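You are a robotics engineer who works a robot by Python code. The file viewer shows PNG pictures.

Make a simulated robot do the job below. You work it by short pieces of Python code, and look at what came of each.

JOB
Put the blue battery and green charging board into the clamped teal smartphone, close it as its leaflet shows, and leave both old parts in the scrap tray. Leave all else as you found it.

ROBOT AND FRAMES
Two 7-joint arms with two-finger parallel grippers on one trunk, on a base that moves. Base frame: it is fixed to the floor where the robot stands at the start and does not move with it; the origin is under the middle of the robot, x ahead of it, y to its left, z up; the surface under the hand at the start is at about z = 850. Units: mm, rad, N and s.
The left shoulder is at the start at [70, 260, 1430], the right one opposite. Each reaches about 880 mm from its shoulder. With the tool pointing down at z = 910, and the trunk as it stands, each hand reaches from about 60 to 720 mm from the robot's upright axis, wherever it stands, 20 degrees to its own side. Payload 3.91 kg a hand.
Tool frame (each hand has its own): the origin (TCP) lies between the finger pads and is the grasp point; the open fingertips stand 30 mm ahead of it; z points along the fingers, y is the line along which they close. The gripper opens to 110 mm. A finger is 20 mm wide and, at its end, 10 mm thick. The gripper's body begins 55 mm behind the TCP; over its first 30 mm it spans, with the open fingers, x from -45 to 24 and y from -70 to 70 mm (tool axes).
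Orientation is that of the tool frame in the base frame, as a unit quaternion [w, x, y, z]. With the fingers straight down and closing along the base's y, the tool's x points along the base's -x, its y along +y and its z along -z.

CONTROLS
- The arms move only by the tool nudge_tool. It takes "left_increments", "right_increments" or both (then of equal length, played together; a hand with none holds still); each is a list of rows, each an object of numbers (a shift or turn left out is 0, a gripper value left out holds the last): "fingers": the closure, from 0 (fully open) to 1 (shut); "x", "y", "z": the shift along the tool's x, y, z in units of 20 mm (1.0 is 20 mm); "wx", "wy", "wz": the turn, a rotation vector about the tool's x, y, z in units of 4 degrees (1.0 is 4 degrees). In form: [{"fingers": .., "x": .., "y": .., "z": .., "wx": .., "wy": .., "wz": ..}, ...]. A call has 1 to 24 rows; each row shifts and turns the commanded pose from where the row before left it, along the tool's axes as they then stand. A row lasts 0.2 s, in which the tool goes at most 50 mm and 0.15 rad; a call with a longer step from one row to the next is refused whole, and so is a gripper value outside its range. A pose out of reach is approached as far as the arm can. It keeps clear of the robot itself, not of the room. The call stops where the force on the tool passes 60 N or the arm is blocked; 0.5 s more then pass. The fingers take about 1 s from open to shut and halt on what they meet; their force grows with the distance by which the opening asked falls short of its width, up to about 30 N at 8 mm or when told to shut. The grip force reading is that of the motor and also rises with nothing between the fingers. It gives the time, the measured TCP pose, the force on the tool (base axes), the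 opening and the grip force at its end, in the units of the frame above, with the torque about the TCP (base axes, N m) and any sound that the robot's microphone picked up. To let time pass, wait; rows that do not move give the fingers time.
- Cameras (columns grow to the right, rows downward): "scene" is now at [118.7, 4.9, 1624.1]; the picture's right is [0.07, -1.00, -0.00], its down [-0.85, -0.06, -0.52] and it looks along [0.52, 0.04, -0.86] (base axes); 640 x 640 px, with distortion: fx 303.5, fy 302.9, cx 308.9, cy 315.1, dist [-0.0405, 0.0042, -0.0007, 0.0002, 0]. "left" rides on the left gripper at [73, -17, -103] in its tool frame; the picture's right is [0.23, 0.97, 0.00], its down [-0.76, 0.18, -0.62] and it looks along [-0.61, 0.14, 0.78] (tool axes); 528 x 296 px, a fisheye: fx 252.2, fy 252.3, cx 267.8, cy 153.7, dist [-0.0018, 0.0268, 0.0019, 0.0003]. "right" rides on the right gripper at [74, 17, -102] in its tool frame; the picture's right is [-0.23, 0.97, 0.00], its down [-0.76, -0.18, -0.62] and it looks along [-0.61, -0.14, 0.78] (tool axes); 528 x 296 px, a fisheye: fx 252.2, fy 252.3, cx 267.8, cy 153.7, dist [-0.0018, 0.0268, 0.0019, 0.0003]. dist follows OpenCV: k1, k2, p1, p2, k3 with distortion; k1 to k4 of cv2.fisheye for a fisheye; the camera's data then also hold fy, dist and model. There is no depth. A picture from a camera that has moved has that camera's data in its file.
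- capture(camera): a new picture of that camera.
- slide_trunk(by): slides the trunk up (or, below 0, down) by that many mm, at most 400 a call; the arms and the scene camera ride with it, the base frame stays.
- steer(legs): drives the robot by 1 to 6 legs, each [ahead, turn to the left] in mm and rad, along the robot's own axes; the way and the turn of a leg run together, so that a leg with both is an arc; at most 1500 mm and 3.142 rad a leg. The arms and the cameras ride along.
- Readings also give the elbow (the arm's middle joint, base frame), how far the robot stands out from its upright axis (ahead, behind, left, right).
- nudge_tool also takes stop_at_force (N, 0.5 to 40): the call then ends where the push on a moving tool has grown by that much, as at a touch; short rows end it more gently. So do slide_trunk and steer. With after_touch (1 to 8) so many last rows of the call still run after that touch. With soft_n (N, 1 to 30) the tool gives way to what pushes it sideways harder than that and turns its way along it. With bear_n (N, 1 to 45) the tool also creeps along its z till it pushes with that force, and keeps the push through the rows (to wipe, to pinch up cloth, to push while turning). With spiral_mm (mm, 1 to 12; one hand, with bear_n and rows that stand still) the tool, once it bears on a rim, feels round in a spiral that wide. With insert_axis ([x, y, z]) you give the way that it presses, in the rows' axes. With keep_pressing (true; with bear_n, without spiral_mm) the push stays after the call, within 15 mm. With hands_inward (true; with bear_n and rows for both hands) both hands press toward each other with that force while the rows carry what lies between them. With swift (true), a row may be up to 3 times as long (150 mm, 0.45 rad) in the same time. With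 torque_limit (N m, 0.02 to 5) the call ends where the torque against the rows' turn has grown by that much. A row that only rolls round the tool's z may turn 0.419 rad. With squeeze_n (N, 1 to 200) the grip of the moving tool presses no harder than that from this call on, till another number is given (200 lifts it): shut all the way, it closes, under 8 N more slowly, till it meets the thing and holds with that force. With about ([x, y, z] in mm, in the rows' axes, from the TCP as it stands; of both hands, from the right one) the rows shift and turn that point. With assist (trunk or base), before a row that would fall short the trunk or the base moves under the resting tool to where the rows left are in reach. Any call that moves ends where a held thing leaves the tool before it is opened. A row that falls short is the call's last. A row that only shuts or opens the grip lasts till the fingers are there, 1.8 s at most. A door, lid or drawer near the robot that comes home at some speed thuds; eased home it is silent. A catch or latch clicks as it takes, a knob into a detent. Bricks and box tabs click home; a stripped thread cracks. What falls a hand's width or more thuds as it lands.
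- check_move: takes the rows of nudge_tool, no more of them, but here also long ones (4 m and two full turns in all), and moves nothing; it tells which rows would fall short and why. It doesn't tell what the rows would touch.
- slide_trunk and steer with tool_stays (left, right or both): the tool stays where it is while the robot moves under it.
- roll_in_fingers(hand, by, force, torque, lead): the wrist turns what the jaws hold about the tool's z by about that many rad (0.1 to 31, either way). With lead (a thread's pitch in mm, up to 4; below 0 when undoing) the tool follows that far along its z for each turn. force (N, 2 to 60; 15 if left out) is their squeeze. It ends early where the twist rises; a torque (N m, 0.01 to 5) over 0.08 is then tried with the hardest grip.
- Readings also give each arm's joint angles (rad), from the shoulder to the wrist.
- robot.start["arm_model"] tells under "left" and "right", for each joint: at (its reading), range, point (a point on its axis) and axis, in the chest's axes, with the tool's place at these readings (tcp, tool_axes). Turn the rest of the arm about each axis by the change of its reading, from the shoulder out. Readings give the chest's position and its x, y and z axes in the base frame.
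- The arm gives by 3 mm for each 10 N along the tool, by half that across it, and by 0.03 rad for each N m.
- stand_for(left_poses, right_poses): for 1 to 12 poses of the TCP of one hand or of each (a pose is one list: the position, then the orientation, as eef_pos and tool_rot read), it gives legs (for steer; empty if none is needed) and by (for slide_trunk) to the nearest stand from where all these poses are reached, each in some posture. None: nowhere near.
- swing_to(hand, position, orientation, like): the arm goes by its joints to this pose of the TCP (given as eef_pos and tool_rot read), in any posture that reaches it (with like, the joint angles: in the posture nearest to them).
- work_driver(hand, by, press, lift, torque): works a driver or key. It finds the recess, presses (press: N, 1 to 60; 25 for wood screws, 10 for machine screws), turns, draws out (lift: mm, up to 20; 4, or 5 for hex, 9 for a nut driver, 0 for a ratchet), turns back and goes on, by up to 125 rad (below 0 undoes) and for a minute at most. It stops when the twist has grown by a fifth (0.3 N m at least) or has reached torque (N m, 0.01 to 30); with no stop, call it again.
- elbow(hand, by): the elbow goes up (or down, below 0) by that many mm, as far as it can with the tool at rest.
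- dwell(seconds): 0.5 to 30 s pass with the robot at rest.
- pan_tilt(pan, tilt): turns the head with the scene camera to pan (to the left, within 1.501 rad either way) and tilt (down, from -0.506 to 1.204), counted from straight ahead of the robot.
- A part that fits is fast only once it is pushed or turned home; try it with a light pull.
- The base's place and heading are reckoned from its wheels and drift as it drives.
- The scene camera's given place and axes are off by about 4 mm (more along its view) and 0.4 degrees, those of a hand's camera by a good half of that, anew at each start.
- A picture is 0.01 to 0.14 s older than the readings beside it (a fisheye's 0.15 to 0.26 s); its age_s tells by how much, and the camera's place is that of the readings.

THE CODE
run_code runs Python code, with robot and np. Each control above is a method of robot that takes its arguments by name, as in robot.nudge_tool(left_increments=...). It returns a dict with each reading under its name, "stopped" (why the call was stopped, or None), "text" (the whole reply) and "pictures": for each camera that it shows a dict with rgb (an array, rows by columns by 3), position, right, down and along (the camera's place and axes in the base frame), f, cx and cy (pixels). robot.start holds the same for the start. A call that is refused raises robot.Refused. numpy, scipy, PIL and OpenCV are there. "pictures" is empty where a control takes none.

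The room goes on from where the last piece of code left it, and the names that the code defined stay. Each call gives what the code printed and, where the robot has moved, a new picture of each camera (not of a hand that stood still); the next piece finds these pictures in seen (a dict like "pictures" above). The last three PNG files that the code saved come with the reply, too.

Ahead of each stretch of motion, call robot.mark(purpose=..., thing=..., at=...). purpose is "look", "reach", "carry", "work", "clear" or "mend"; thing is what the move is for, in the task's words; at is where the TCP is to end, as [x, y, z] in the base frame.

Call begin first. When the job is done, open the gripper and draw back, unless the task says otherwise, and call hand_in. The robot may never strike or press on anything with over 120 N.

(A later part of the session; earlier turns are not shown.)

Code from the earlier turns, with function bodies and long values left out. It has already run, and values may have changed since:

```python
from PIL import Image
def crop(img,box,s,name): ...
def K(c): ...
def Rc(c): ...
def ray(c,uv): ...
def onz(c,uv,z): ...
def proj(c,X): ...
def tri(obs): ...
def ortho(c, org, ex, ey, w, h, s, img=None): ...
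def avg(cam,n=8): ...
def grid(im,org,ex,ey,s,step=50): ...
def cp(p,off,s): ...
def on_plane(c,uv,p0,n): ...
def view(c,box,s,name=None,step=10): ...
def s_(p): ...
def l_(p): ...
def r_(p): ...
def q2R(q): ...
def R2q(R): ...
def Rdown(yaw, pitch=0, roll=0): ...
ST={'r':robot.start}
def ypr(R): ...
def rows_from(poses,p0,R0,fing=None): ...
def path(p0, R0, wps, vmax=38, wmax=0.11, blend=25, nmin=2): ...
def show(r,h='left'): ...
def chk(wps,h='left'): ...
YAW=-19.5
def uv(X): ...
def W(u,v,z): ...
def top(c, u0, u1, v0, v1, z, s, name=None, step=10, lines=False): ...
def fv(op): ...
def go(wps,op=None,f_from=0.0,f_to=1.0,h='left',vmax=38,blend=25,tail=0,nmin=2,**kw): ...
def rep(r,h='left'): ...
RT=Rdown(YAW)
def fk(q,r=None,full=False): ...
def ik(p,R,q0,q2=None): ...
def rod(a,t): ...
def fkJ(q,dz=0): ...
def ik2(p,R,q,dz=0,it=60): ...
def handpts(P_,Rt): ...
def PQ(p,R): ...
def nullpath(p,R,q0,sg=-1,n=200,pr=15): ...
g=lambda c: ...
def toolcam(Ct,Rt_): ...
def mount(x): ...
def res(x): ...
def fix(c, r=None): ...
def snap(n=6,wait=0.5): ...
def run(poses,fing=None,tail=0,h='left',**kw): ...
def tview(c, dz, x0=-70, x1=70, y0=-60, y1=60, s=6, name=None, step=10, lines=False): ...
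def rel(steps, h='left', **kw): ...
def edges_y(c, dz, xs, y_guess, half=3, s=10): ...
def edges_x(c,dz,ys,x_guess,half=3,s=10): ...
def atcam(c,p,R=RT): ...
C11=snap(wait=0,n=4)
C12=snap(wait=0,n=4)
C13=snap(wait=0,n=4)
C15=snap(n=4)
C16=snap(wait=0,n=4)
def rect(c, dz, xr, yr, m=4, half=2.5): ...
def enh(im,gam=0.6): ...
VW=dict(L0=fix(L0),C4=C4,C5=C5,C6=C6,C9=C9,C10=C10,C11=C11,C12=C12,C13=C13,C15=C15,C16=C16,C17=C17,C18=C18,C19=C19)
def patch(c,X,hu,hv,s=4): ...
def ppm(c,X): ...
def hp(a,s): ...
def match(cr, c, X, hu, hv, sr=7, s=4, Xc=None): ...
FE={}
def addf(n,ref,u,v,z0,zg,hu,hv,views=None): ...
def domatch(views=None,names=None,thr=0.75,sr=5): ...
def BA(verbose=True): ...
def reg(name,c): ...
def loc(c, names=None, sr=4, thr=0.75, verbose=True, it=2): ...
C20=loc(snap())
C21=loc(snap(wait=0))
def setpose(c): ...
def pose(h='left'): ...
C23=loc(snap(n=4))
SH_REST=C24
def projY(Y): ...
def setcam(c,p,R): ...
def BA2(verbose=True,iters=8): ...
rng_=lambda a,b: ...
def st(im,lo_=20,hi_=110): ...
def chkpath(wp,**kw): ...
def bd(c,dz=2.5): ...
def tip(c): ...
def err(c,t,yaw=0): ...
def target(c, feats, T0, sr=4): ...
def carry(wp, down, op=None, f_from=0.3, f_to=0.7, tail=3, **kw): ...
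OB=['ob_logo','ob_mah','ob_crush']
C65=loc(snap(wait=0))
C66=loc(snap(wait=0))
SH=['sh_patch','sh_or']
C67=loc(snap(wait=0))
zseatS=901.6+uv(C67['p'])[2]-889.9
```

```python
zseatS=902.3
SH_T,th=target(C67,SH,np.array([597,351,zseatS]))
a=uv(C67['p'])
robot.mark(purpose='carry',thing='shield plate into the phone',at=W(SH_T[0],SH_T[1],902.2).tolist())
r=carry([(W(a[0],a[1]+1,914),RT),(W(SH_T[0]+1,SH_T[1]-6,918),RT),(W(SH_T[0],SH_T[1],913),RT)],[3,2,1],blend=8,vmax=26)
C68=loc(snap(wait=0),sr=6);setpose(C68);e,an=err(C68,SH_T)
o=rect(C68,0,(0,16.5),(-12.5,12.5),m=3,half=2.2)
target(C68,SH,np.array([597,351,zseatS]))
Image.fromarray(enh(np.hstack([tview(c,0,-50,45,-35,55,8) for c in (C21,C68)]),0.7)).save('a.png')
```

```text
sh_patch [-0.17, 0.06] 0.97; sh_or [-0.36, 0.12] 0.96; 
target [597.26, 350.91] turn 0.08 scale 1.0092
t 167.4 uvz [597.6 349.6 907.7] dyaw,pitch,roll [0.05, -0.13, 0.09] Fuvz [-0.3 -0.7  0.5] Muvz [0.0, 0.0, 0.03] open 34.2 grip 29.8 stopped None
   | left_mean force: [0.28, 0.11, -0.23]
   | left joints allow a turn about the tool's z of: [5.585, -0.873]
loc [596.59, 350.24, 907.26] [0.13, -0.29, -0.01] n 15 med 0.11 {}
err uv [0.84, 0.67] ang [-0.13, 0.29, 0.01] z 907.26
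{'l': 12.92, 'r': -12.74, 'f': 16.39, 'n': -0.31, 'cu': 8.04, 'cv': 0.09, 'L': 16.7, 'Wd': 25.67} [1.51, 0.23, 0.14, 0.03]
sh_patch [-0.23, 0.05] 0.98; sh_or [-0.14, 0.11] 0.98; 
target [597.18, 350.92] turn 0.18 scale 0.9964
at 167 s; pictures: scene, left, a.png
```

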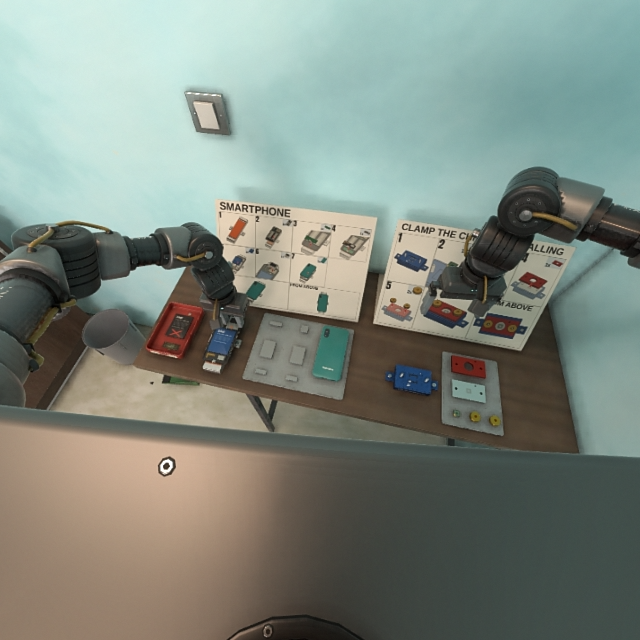

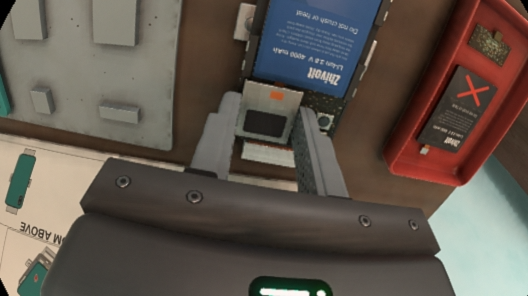

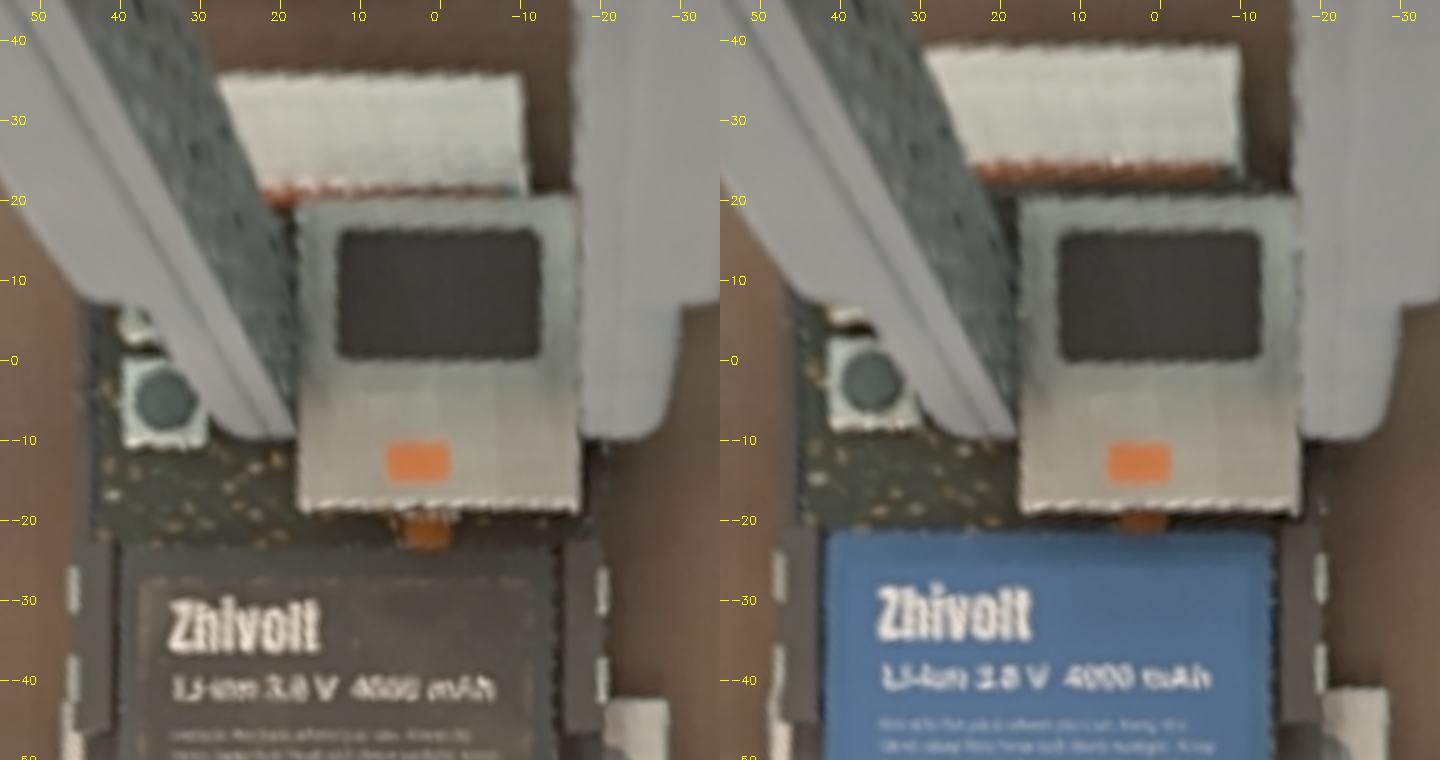

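```python
SH_T=np.array([597.35,350.92])
r=rel([dict(du=0.5,dv=0.45,dz=-0.9,dpitch=0.15),dict(dz=-1.1),dict(),dict(),dict()])
C69=loc(snap(wait=0));setpose(C69);e,an=err(C69,SH_T)
```

```text
t 168.5 uvz [597.8 350.5 904.5] dyaw,pitch,roll [0.05, 0.45, 0.08] Fuvz [ 0.4 -0.5  0.7] Muvz [0.01, 0.03, 0.03] open 34.2 grip 30.1 stopped None
   | left_mean force: [0.09, -0.26, 0.25]
   | left joints allow a turn about the tool's z of: [5.585, -0.873]
loc [596.68, 350.96, 905.2] [0.11, 0.26, 0.08] n 15 med 0.13 {}
err uv [0.52, -0.09] ang [-0.11, -0.26, -0.08] z 905.20
at 169 s; pictures: scene
```

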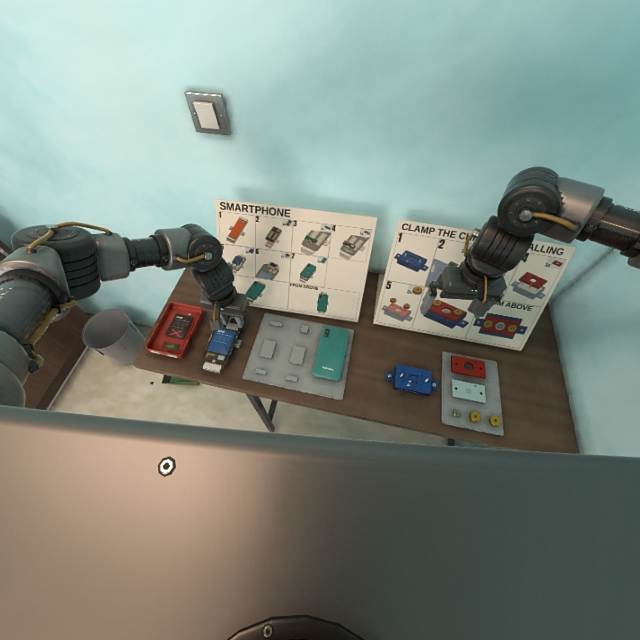

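```python
r=rel([dict(du=0.45,dz=-0.5)]+[dict(dz=-0.55)]*11,stop_at_force=6)
C70=loc(snap());setpose(C70);e,an=err(C70,SH_T)
o=rect(C70,0,(0,16.5),(-12.5,12.5),m=3,half=2.2)
target(C70,SH,uv(C70['p']))
Image.fromarray(enh(np.hstack([tview(c,0,-50,45,-35,55,8) for c in (C20,C70)]),0.7)).save('a.png')
```

```text
t 171.1 uvz [597.7 350.3 902. ] dyaw,pitch,roll [0.05, 0.45, 0.08] Fuvz [ 1.   1.1 -0.9] Muvz [-0.01, 0.01, 0.01] open 34.2 grip 30.1 stopped stopped in row 10 (left hand): the force on the tool changed by as much as was asked; the commanded pose now lies on the row's line, as far along as the tool got
   | left joints allow a turn about the tool's z of: [5.585, -1.047]
   | heard: snap
   | stopped in row 10 (left hand): the force on the tool changed by as much as was asked; the commanded pose now lies on the row's line, as far along as the tool got
t 171.6 uvz [597.7 350.3 902. ] dyaw,pitch,roll [0.05, 0.45, 0.08] Fuvz [-0.4  0.3  0.3] Muvz [-0.03, 0.02, 0.01] open 34.2 grip 30.1 stopped None
   | left_mean force: [-0.6, 0.37, 0.56]
loc [596.98, 350.81, 902.34] [0.12, 0.17, 0.08] n 15 med 0.15 {}
err uv [0.27, 0.06] ang [-0.12, -0.17, -0.08] z 902.34
{'l': 12.97, 'r': -12.75, 'f': 16.36, 'n': -0.23, 'cu': 8.07, 'cv': 0.11, 'L': 16.58, 'Wd': 25.72} [0.57, 0.41, -0.31, -0.54]
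sh_patch [-0.22, -0.11] 0.98; sh_or [-0.09, -0.06] 0.97; 
target [597.14, 350.9] turn 0.18 scale 0.9943
at 172 s; pictures: scene, a.png
```

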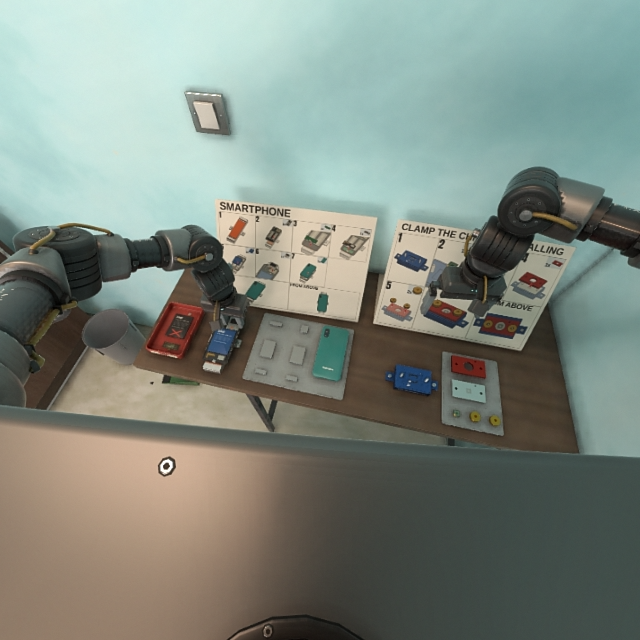

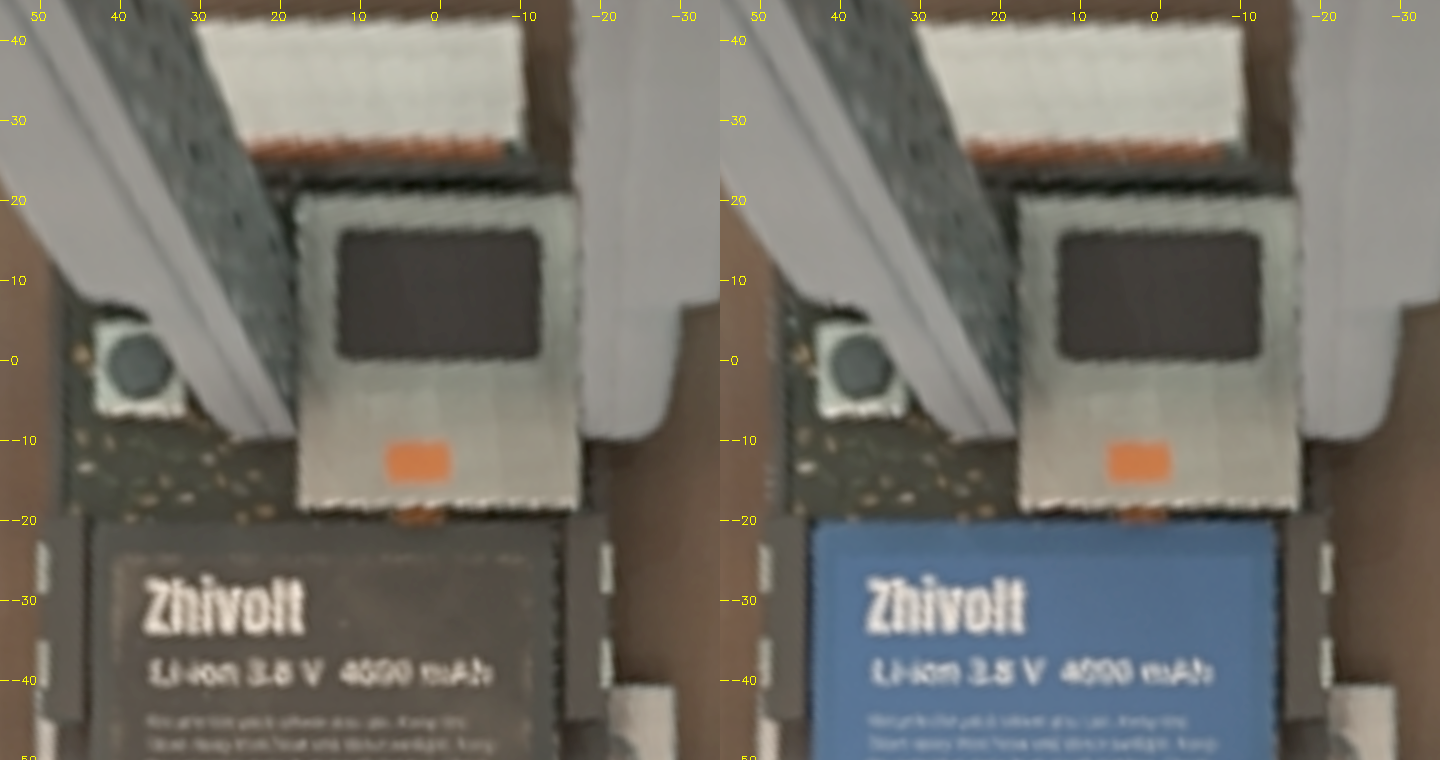

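```python
robot.mark(purpose='clear',thing='shield plate in the phone',at=W(597,350.8,918).tolist())
r=rel([dict(op=38.7),dict(),dict()])
C71=loc(snap(wait=0,n=4));setpose(C71);target(C71,SH,uv(C71['p']))
for n in SH: FE[n]['gone']=False
for n in ('chip','chipL'): FE[n]['gone']=True
a=uv(C71['p']);b=uv(C16['p']);print(b)
robot.mark(purpose='reach',thing='back cover',at=W(b[0],b[1],890).tolist())
r=carry([(W(a[0],a[1],920),RT),(W(b[0]+1,b[1]+10,920),RT),(W(b[0],b[1]+0.5,909),RT)],[3,2,1],op=86,f_from=.25,f_to=.75,blend=10,vmax=34)
C72=loc(snap(wait=0),sr=6);setpose(C72);e,an=err(C72,b)
dzc=uv(C72['p'])[2]-b[2]-7
Image.fromarray(np.hstack([tview(C16,-7,-80,60,-60,60,6),tview(C72,dzc,-80,60,-60,60,6)])).save('a.png')
Image.fromarray(enh(np.hstack([top(c,500,650,310,410,872,6) for c in (C13,C72)]),0.7)).save('b.png')
```

```text
t 173.1 uvz [599.6 350.1 902.4] dyaw,pitch,roll [0.05, 0.32, 0.17] Fuvz [ 0.4 -1.  -0.3] Muvz [-0.02, -0.02, 0.0] open 39.1 grip 0.0 stopped None
   | left_mean force: [-0.19, 0.05, 0.23]
   | left joints allow a turn about the tool's z of: [5.585, -1.047]
loc [597.12, 350.8, 902.31] [0.12, 0.17, 0.13] n 14 med 0.13 {}
sh_patch [-0.14, -0.09] 0.99; sh_or [-0.03, -0.1] 0.97; 
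target [597.2, 350.9] turn 0.00 scale 0.9949
[572.5  64.4 890.5]
t 176.8 uvz [572.4  65.7 905.6] dyaw,pitch,roll [-0.2, 0.17, -0.32] Fuvz [ 1.3  0.3 -0.2] Muvz [0.02, -0.02, 0.01] open 86.0 grip 0.1 stopped None
   | left_mean force: [-0.45, 0.1, -0.3]
   | left joints allow a turn about the tool's z of: [6.109, -0.698]
loc [572.05, 65.5, 905.0] [-0.07, 0.06, -0.37] n 17 med 0.26 {'m2': 0.9, 'mb0': 1.1}
err uv [0.45, -0.93] ang [0.07, -0.06, 0.37] z 905.00
at 177 s; pictures: scene, left, a.png, b.png
```

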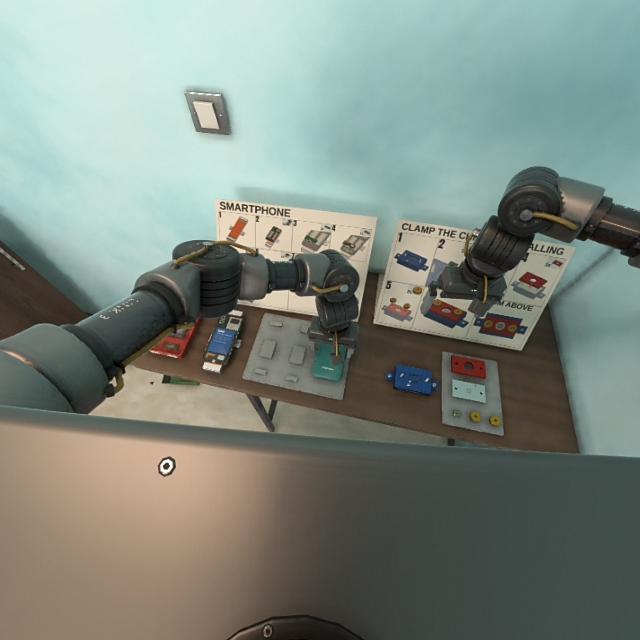

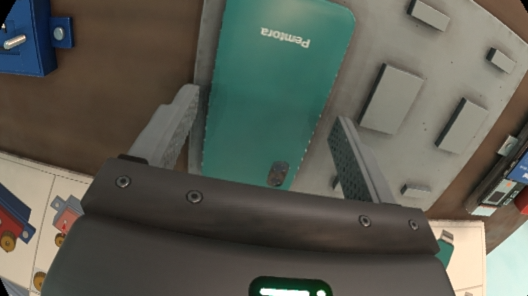

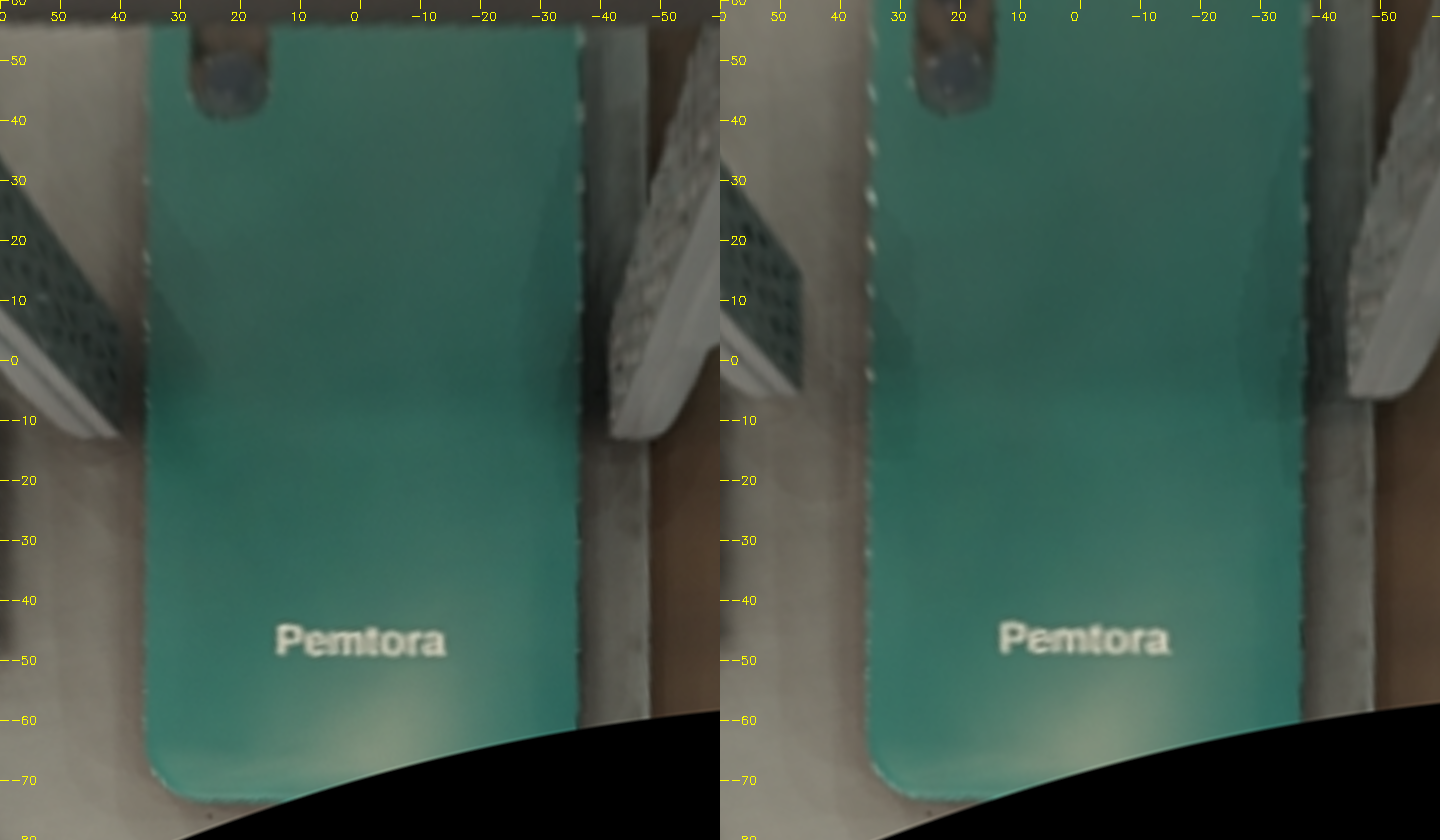

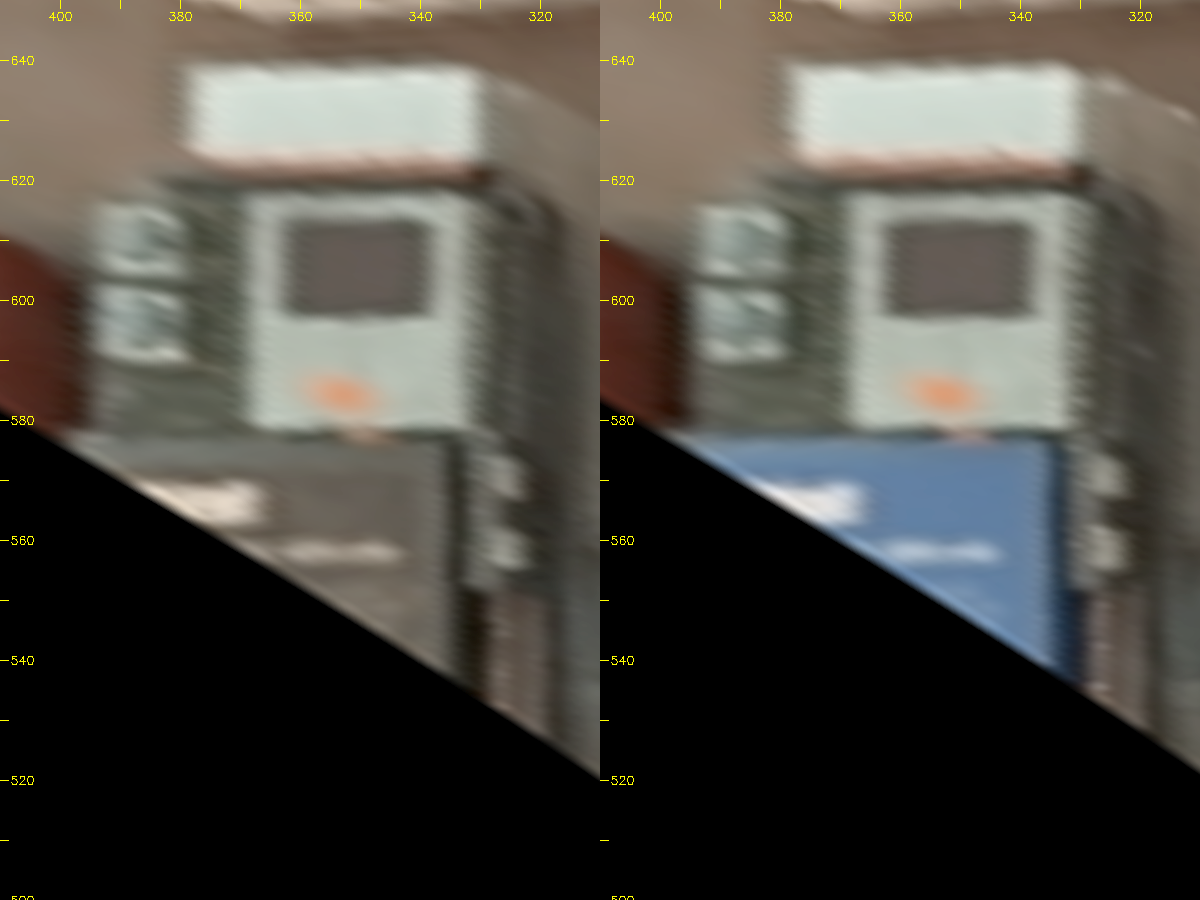

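```python
addf('cvL','C6',499.5,365.3,874.8,874.8,5,16,[]);addf('cvC','C6',592,388,874.8,874.8,5,9,[])
FE['cvL']['gone']=FE['cvC']['gone']=True
CV=['cvL','cvC']
def where(c,feats,sr=4):
    for n in feats:
        f=FE[n];Xr=uv(onz(VW[f['ref']],f['px'],f['X'][2])[0]);m=match(VW[f['ref']],c,Xr,f['hu'],f['hv'],sr=sr)
        if m: print(n,np.round(uv(onz(c,m[0],f['X'][2])[0])[:2]-f['X'][:2],2).tolist(),'%.2f'%m[1],end='; ')
    print()
for k in ('L0','C4','C5','C9','C10','C11'): print(k,end=' ');where(VW[k],CV)
r=rel([dict(du=0.2,dv=-0.5,dz=-4,droll=0.15),dict(dz=-5),dict(dz=-3.5),dict(dz=-1.8),dict(dz=-0.8,op=80),dict(),dict(op=0),dict(),dict()])
C73=loc(snap(wait=0));setpose(C73)
for c in (C11,C15,C73): print([np.round([edges_y(c,-7,xs,36),edges_y(c,-7,xs,-37)],2).tolist() for xs in [(-58,-45),(-40,-25),(30,45)]],edges_x(c,-7,(20,26),-73,1.5))
zseatC=899.8+uv(C73['p'])[2]-889.85;print(zseatC)
target(C11,CV,uv(C11['p']))
CV_T,th=target(C73,CV,np.array([546.3,365.2,zseatC]))
```

```text
L0 cvL [0.08, -0.11] 0.97; cvC [0.08, -0.15] 0.81; 
C4 cvL [0.0, 0.01] 0.99; cvC [-0.15, -0.09] 0.82; 
C5 cvL [-0.02, -0.05] 0.99; cvC [-0.01, 0.13] 0.89; 
C9 cvL [0.55, -0.54] 0.99; 
C10 cvL [0.53, -0.54] 0.99; cvC [0.11, -0.66] 0.87; 
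C11 cvL [0.65, -0.57] 0.99; cvC [0.31, -0.52] 0.84; 
t 179.4 uvz [573.7  64.9 890.8] dyaw,pitch,roll [-0.2, 0.06, -0.34] Fuvz [-0.7  0.9  0.1] Muvz [0.0, 0.0, -0.03] open 74.8 grip 30.2 stopped None
   | left_mean force: [-0.17, 0.46, 0.45]
   | left joints allow a turn about the tool's z of: [6.109, -1.222]
loc [572.59, 65.13, 889.82] [-0.07, -0.02, -0.36] n 13 med 0.25 {'m2': 1.0, 'jawR': 0.7}
[[36.13, -36.57], [35.97, -36.77], [35.71, -37.3]] -73.39177643471771
[[36.02, -36.34], [35.97, -36.27], [35.31, -37.03]] -73.43042534519942
[[36.16, -36.19], [36.15, -36.15], [35.14, -37.11]] -73.35491650710227
899.7702939798345
cvL [0.62, -0.43] 0.99; cvC [0.25, -0.74] 0.84; 
target [545.59, 365.54] turn 0.13 scale 0.9955
cvL [0.8, -0.16] 0.99; cvC [0.67, -0.69] 0.78; 
target [545.56, 365.62] turn 0.29 scale 0.9974
at 179 s; pictures: scene, left
```

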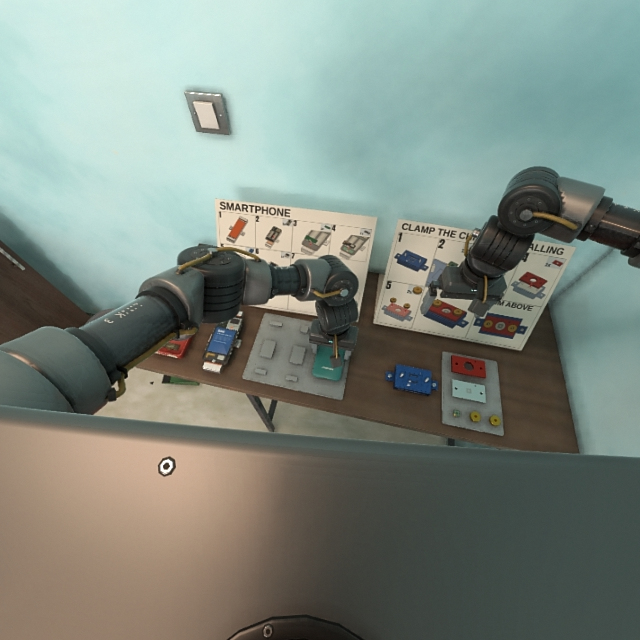

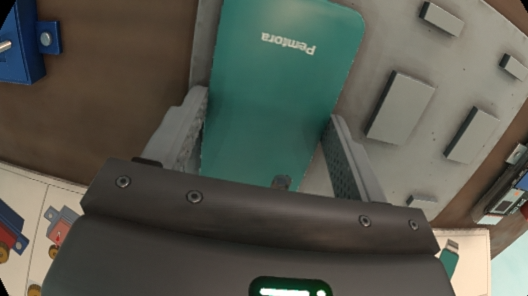

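```python
CV_T=np.array([545.6,365.6]);RC_=Rdown(YAW+0.3,0,-0.1)
a=uv(C73['p'])
robot.mark(purpose='carry',thing='back cover onto the phone',at=W(CV_T[0],CV_T[1],900).tolist())
r=carry([(W(a[0],a[1]+1,920),RT),(W(CV_T[0]+1,CV_T[1]-8,922),RC_),(W(CV_T[0],CV_T[1],914),RC_)],[3,2,1],blend=10,vmax=30)
hid=['spL','spR','tapeL','tapeR','clNL','clNR','clipL','camN','pcb','pcb2','orR']+OB+SH
for n in hid: FE[n]['gone']=True
C74=loc(snap(wait=0),sr=6);setpose(C74);e,an=err(C74,CV_T,0.3);print(list(C74['ob']))
target(C74,CV,np.array([546.3,365.2,zseatC]))
c=C74;print([np.round([edges_y(c,-7,xs,36),edges_y(c,-7,xs,-37)],2).tolist() for xs in [(-58,-45),(-40,-25),(30,45)]])
Image.fromarray(np.hstack([tview(c,-7,-80,60,-60,60,6) for c in (C12,C74)])).save('a.png')
```

```text
t 183.5 uvz [548.  363.1 911.3] dyaw,pitch,roll [0.27, -0.02, 0.11] Fuvz [-0.3 -0.2 -0.6] Muvz [-0.01, -0.0, 0.0] open 74.8 grip 30.3 stopped None
   | left_mean force: [-0.24, -0.17, -0.01]
   | left joints allow a turn about the tool's z of: [5.585, -0.873]
loc [545.49, 364.35, 910.72] [0.43, -0.14, 0.25] n 7 med 0.24 {'mc1': 0.7}
err uv [0.19, 1.1] ang [-0.13, 0.14, -0.25] z 910.72
['m0', 'm1', 'm2', 'm5', 'mb1', 'mb2', 'mc1']
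cvL [0.79, -0.16] 0.99; cvC [0.86, -0.72] 0.85; 
target [545.47, 365.64] turn 0.34 scale 0.9994
[[36.27, -36.5], [36.12, -36.68], [35.8, -37.38]]
at 184 s; pictures: scene, left, a.png
```

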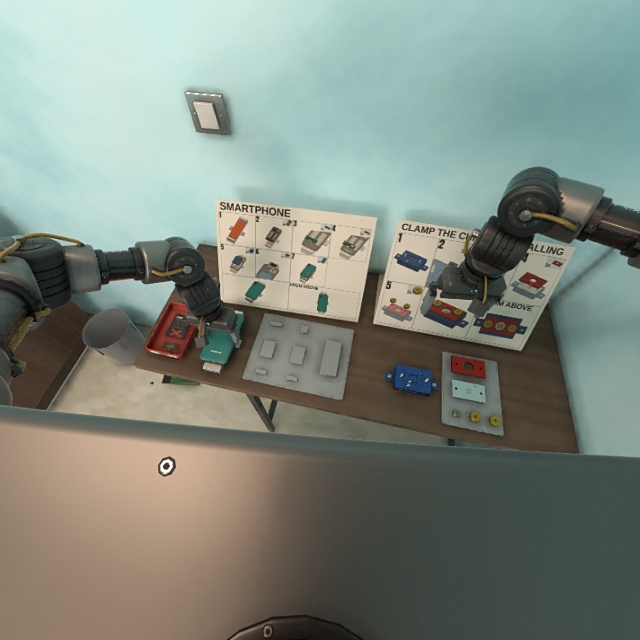

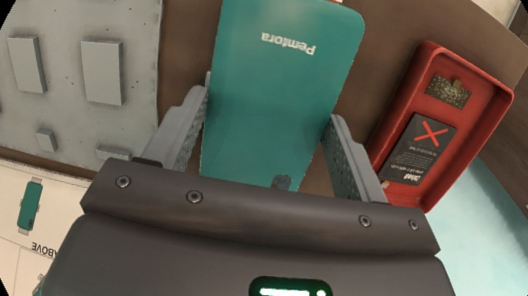

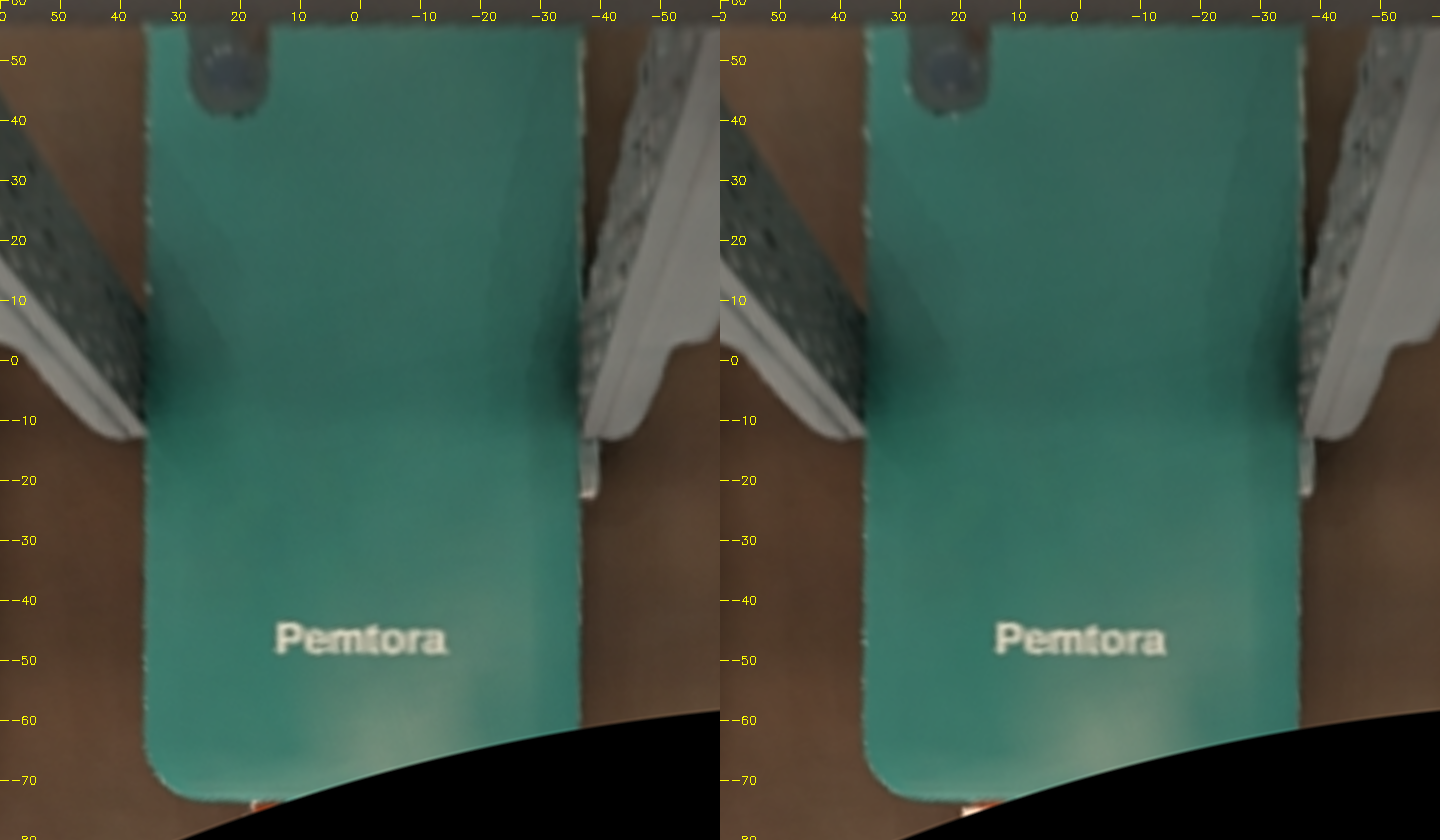

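```python
near=['C4','C5','C6','C9','C10','C11','C12','C17','C18','C19','C20','C21','C25','C26','C27','C28']
addf('trNR','C12',473,459,874,874,7,7,near);addf('trNL','C12',473,560,874,874,7,7,near);addf('trFL','C12',622,559,874,874,7,7,near)
addf('mrN','C12',525,168,856.8,856.8,6,6,near);addf('mrF','C12',573,168,856.8,856.8,6,6,near)
addf('sqR','C12',630,155,858.7,858.7,13,13,['C4','C5','C6','C9','C10','C11','C17','C18','C19','C20','C21'])
nn=['trNR','trNL','trFL','mrN','mrF','sqR']
domatch(names=nn,sr=3,thr=0.85);BA2(False);domatch(names=nn,sr=2,thr=0.85);BA2(nn+['C6','C11','C12','C26'])
for n in CV: FE[n]['X']=uv(onz(VW['C6'],FE[n]['px'],874.8)[0])
loc(C74);setpose(C74);print(list(C74['ob']))
CV_T,th=target(C74,CV,np.array([546.3,365.2,zseatC]));e,an=err(C74,CV_T,0.3)
```

```text
median px 0.09
C6 [545.9 365.6 904.1] [0.18, 0.19, -0.01] 16 d [-1.3 -0.8  0.8]
C11 [545.9 364.9 899.8] [0.24, 0.16, 0.07] 15 d [-0.4  0.8  0.2]
C12 [546.8 365.4 908. ] [0.27, 0.13, 0.04] 16 d [-0.7 -0.   1.4]
C26 [539.  364.5 899.9] [-0.03, 0.1, -0.04] 26 d [-0.3 -0.3  0.6]
trNR [472.8 462.6 870.4] 11 {}
trNL [472.9 561.8 873.5] 6 {'C28': 0.7}
trFL [622.7 560.7 873.5] 6 {}
mrN [525.1 167.2 856.2] 11 {}
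mrF [573.4 167.1 856.1] 16 {}
sqR [630.6 154.2 858.1] 12 {}
loc [545.46, 364.04, 910.34] [0.45, 0.02, 0.28] n 13 med 0.23 {'mc1': 0.8, 'trFL': 0.9}
['m0', 'm1', 'm2', 'm5', 'mb1', 'mb2', 'mc1', 'trNR', 'trNL', 'trFL', 'mrN', 'mrF', 'sqR']
cvL [0.89, -0.08] 0.99; cvC [0.99, -0.69] 0.86; 
target [545.36, 365.58] turn 0.37 scale 0.9995
err uv [-0.11, 1.38] ang [-0.15, -0.02, -0.28] z 910.34
at 184 s; pictures: none, as the robot has not moved
```

```python
r=rel([dict(dv=1.1,dz=-1.5,droll=-0.08),dict(dz=-2),dict(dz=-1.2),dict(),dict(),dict()])
C75=loc(snap(wait=0));setpose(C75);e,an=err(C75,CV_T,0.35)
```

```text
t 184.8 uvz [547.7 365.3 905.5] dyaw,pitch,roll [0.27, -0.02, 0.11] Fuvz [ 0.1 -0.7  0.5] Muvz [0.01, -0.05, 0.0] open 74.8 grip 29.9 stopped None
   | left_mean force: [0.41, 0.02, -0.31]
   | left joints allow a turn about the tool's z of: [5.585, -0.873]
loc [546.18, 366.87, 904.87] [0.48, -0.04, 0.18] n 11 med 0.23 {'mc1': 0.7}
err uv [-0.8, -1.39] ang [-0.13, 0.04, -0.18] z 904.87
at 185 s; pictures: scene, left
```

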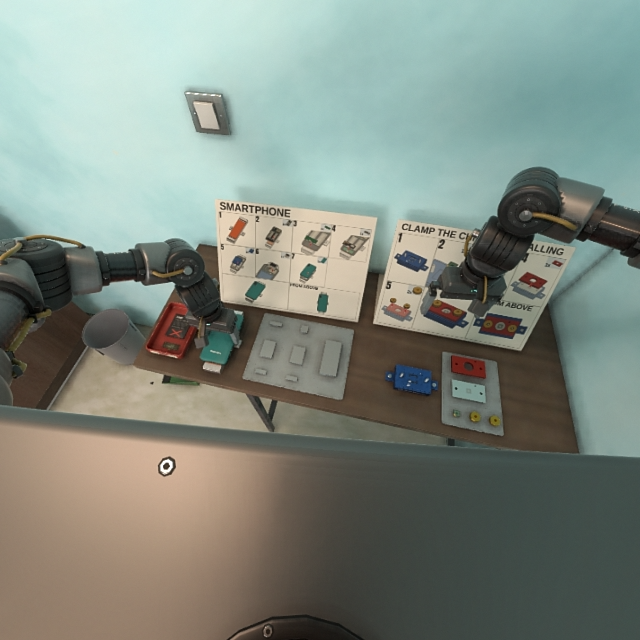

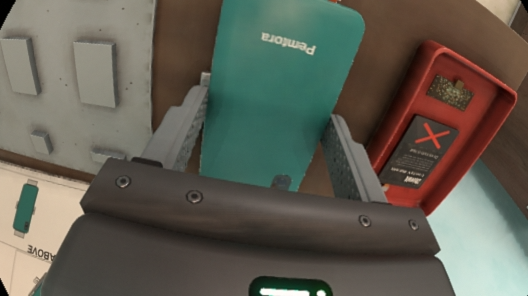

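```python
r=rel([dict(dv=-0.4,du=-0.35,dz=-0.4),dict(),dict(),dict()])
C76=loc(snap(wait=0));setpose(C76);e,an=err(C76,CV_T,0.35)
```

```text
t 185.7 uvz [547.  365.9 904.9] dyaw,pitch,roll [0.27, -0.02, 0.11] Fuvz [-0.8  0.1 -0.2] Muvz [-0.0, -0.02, 0.0] open 74.8 grip 30.7 stopped None
   | left_mean force: [-0.15, 0.23, 0.01]
   | left joints allow a turn about the tool's z of: [5.585, -0.873]
loc [545.52, 366.13, 904.93] [0.45, -0.04, 0.28] n 12 med 0.13 {'mc1': 0.7}
err uv [-0.13, -0.71] ang [-0.1, 0.04, -0.28] z 904.93
at 186 s; pictures: scene
```

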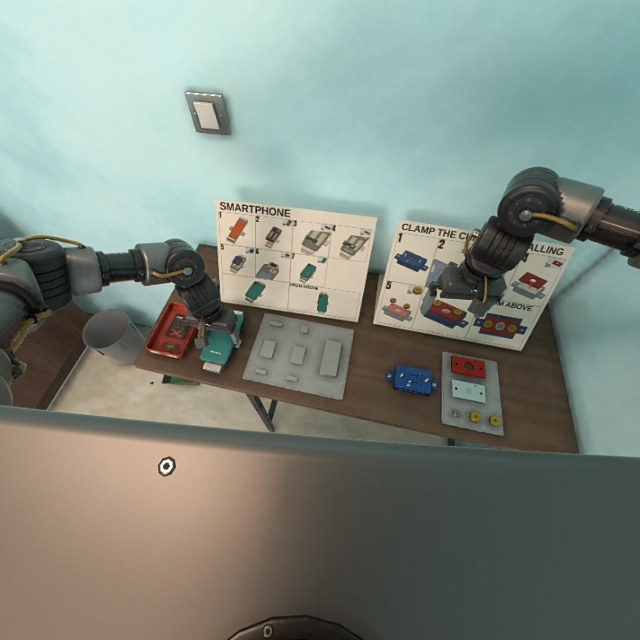

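```python
robot.mark(purpose='work',thing='back cover: press it home',at=W(CV_T[0],CV_T[1],899.8).tolist())
r=rel([dict(dv=-0.45,dz=-0.4)]+[dict(dz=-0.7)]*4+[dict(dz=-0.6)]*12,stop_at_force=12)
C77=loc(snap());setpose(C77);e,an=err(C77,CV_T,0.35)
where(C77,CV)
Image.fromarray(np.hstack([tview(c,-7,-80,60,-60,60,6) for c in (C11,C77)])).save('a.png')
```

```text
t 189.9 uvz [546.6 365.5 900.4] dyaw,pitch,roll [0.27, -0.02, -0.58] Fuvz [-1.6 -0.9 -0.2] Muvz [-0.08, -0.01, 0.01] open 74.8 grip 29.8 stopped stopped in row 17 (left hand): the force on the tool changed by as much as was asked; the commanded pose now lies on the row's line, as far along as the tool got
   | left joints allow a turn about the tool's z of: [5.585, -0.873]
   | heard: snap
   | stopped in row 17 (left hand): the force on the tool changed by as much as was asked; the commanded pose now lies on the row's line, as far along as the tool got
t 190.4 uvz [546.7 365.4 900.4] dyaw,pitch,roll [0.27, 0.08, -0.45] Fuvz [-1.3  0.5  0.7] Muvz [-0.3, -0.05, 0.05] open 74.8 grip 29.5 stopped None
   | left_mean force: [-1.6, 0.49, 0.74]
loc [545.36, 365.11, 899.98] [0.45, 0.07, -0.23] n 12 med 0.25 {'mc1': 0.8, 'trFL': 1.3}
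err uv [-0.04, 0.6] ang [-0.1, -0.07, 0.23] z 899.98
cvL [-0.02, -0.62] 0.99; cvC [-0.02, -0.3] 0.82;
at 190 s; pictures: scene, left, a.png
```

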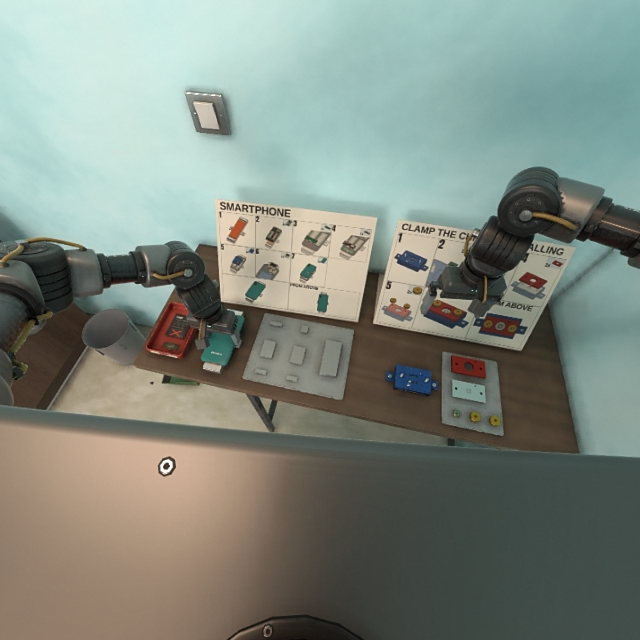

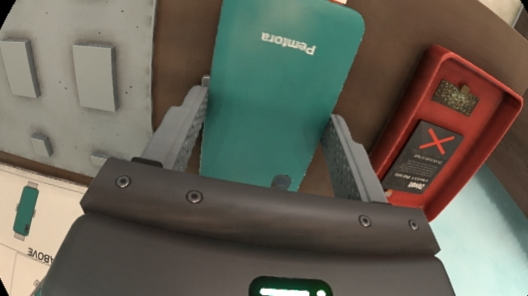

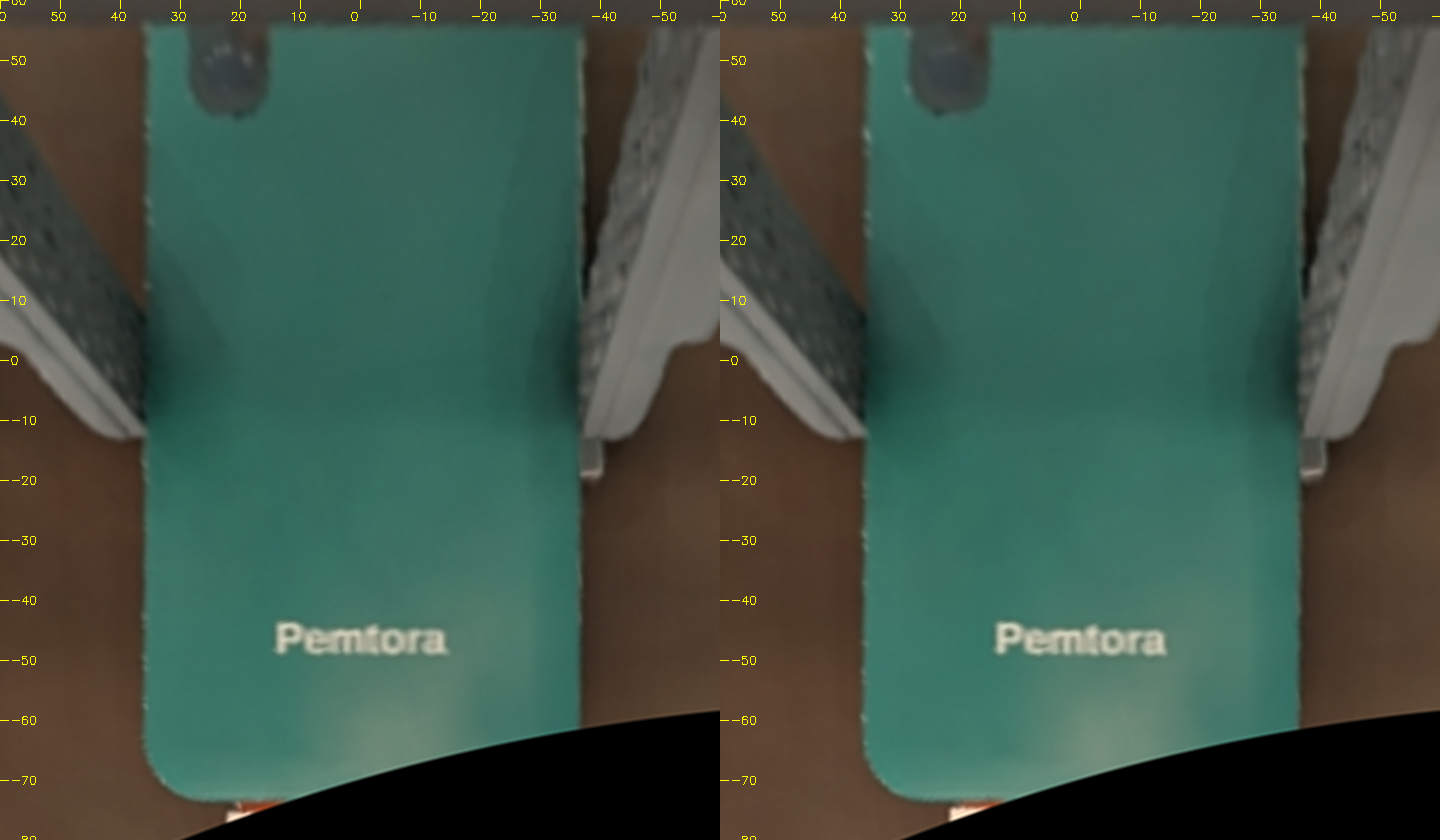

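```python
r=rel([dict(droll=-0.3,dv=0.15),dict(droll=-0.15)]+[dict()]*7,bear_n=20)
C78=loc(snap());setpose(C78);e,an=err(C78,CV_T,0.35)
where(C78,CV)
```

```text
t 192.4 uvz [546.6 365.4 900.2] dyaw,pitch,roll [0.27, 0.15, -0.21] Fuvz [-3.5  2.3 22.7] Muvz [0.02, 0.08, 0.01] open 74.8 grip 30.2 stopped None
   | left_mean force: [-2.51, 1.82, 19.59]
   | left joints allow a turn about the tool's z of: [5.585, -0.873]
t 192.9 uvz [546.6 365.4 900.2] dyaw,pitch,roll [0.27, 0.17, -0.32] Fuvz [-3.4  1.9 21.8] Muvz [0.03, 0.06, 0.03] open 74.8 grip 30.1 stopped None
   | left_mean force: [-2.25, 3.28, 21.67]
loc [545.39, 365.24, 899.66] [0.4, 0.11, -0.19] n 12 med 0.27 {'mc1': 0.7, 'trFL': 1.2}
err uv [-0.09, 0.45] ang [-0.05, -0.11, 0.19] z 899.66
cvL [0.02, -0.43] 1.00; cvC [-0.22, -0.26] 0.84;
at 193 s; pictures: scene
```

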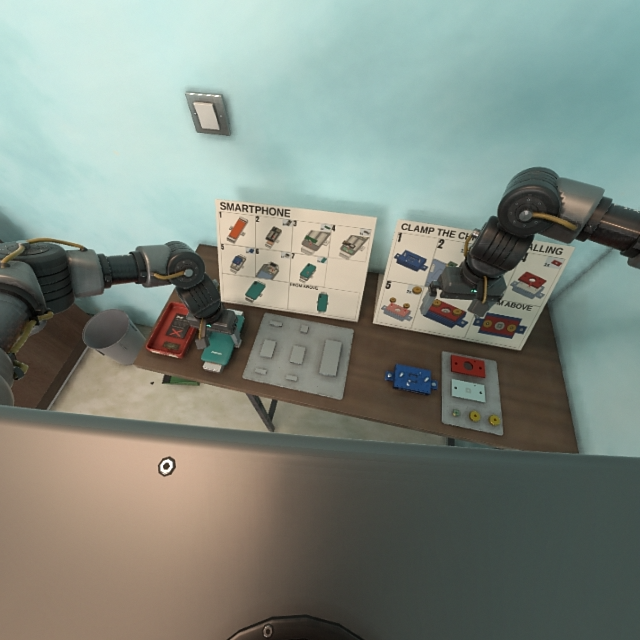

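```python
r=rel([dict(dz=1.5)]*3+[dict(dz=1.2)]+[dict()]*3)
F=r['left_mean force'][2] if 'left_mean force' in r else r['left_contact_force'][2];print(F)
```

```text
t 194.4 uvz [546.7 365.4 900.2] dyaw,pitch,roll [0.27, 0.06, -0.34] Fuvz [-3.6 -0.2  7.3] Muvz [0.04, 0.01, 0.05] open 74.8 grip 30.3 stopped None
   | left_mean force: [-3.61, 1.53, 7.1]
   | left joints allow a turn about the tool's z of: [5.585, -0.873]
7.1
at 194 s; pictures: scene
```

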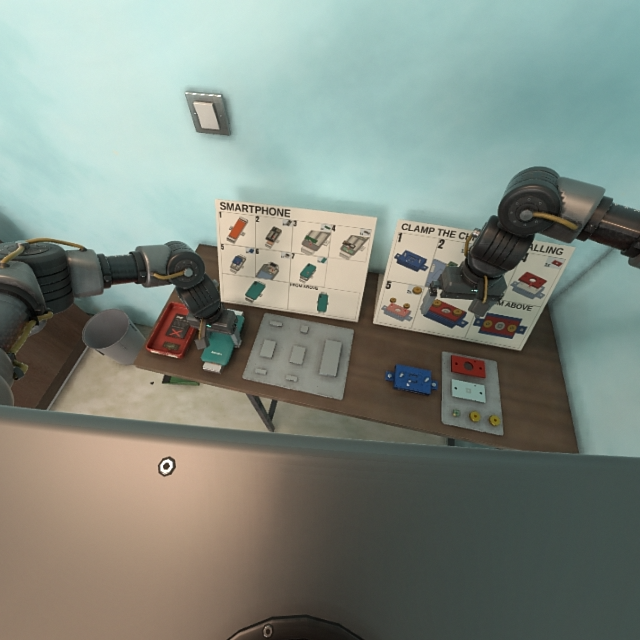

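```python
r=rel([dict(dz=1.4,du=-0.35),dict(dz=1.3),dict(dz=1.0)]+[dict()]*4)
C79=loc(snap(wait=0));setpose(C79);where(C79,CV)
```

```text
t 195.9 uvz [546.7 365.4 900.3] dyaw,pitch,roll [0.27, 0.06, -0.34] Fuvz [-2.7 -1.  -2.1] Muvz [0.02, 0.01, 0.0] open 74.8 grip 30.4 stopped None
   | left_mean force: [-2.88, -0.26, -2.53]
   | left joints allow a turn about the tool's z of: [5.585, -0.873]
loc [545.48, 365.12, 899.82] [0.4, -0.0, -0.19] n 12 med 0.19 {'mc1': 0.7, 'trFL': 1.0}
cvL [0.09, -0.55] 0.99; cvC [-0.01, -0.35] 0.86;
at 196 s; pictures: scene
```

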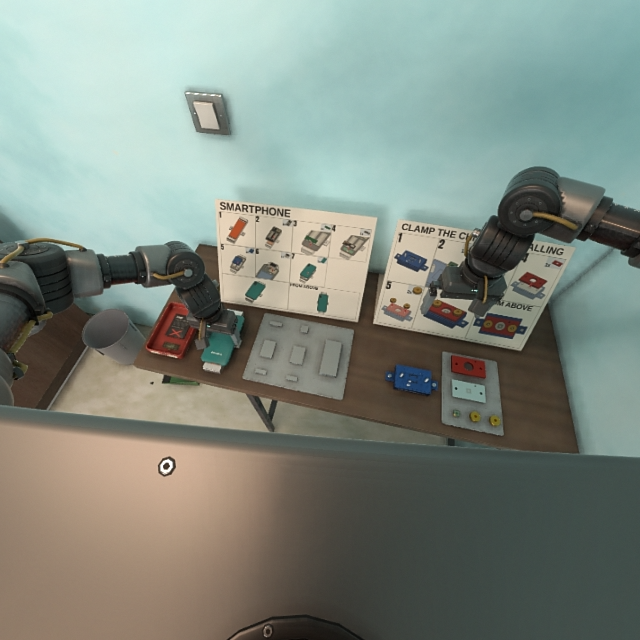

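```python
try:
    print(chk([(W(545.5,365,960),RT),(W(520,375,985),RT)]))
except Exception as e: print('err',e)
```

```text
every row is in reach
None
at 196 s; pictures: scene
```

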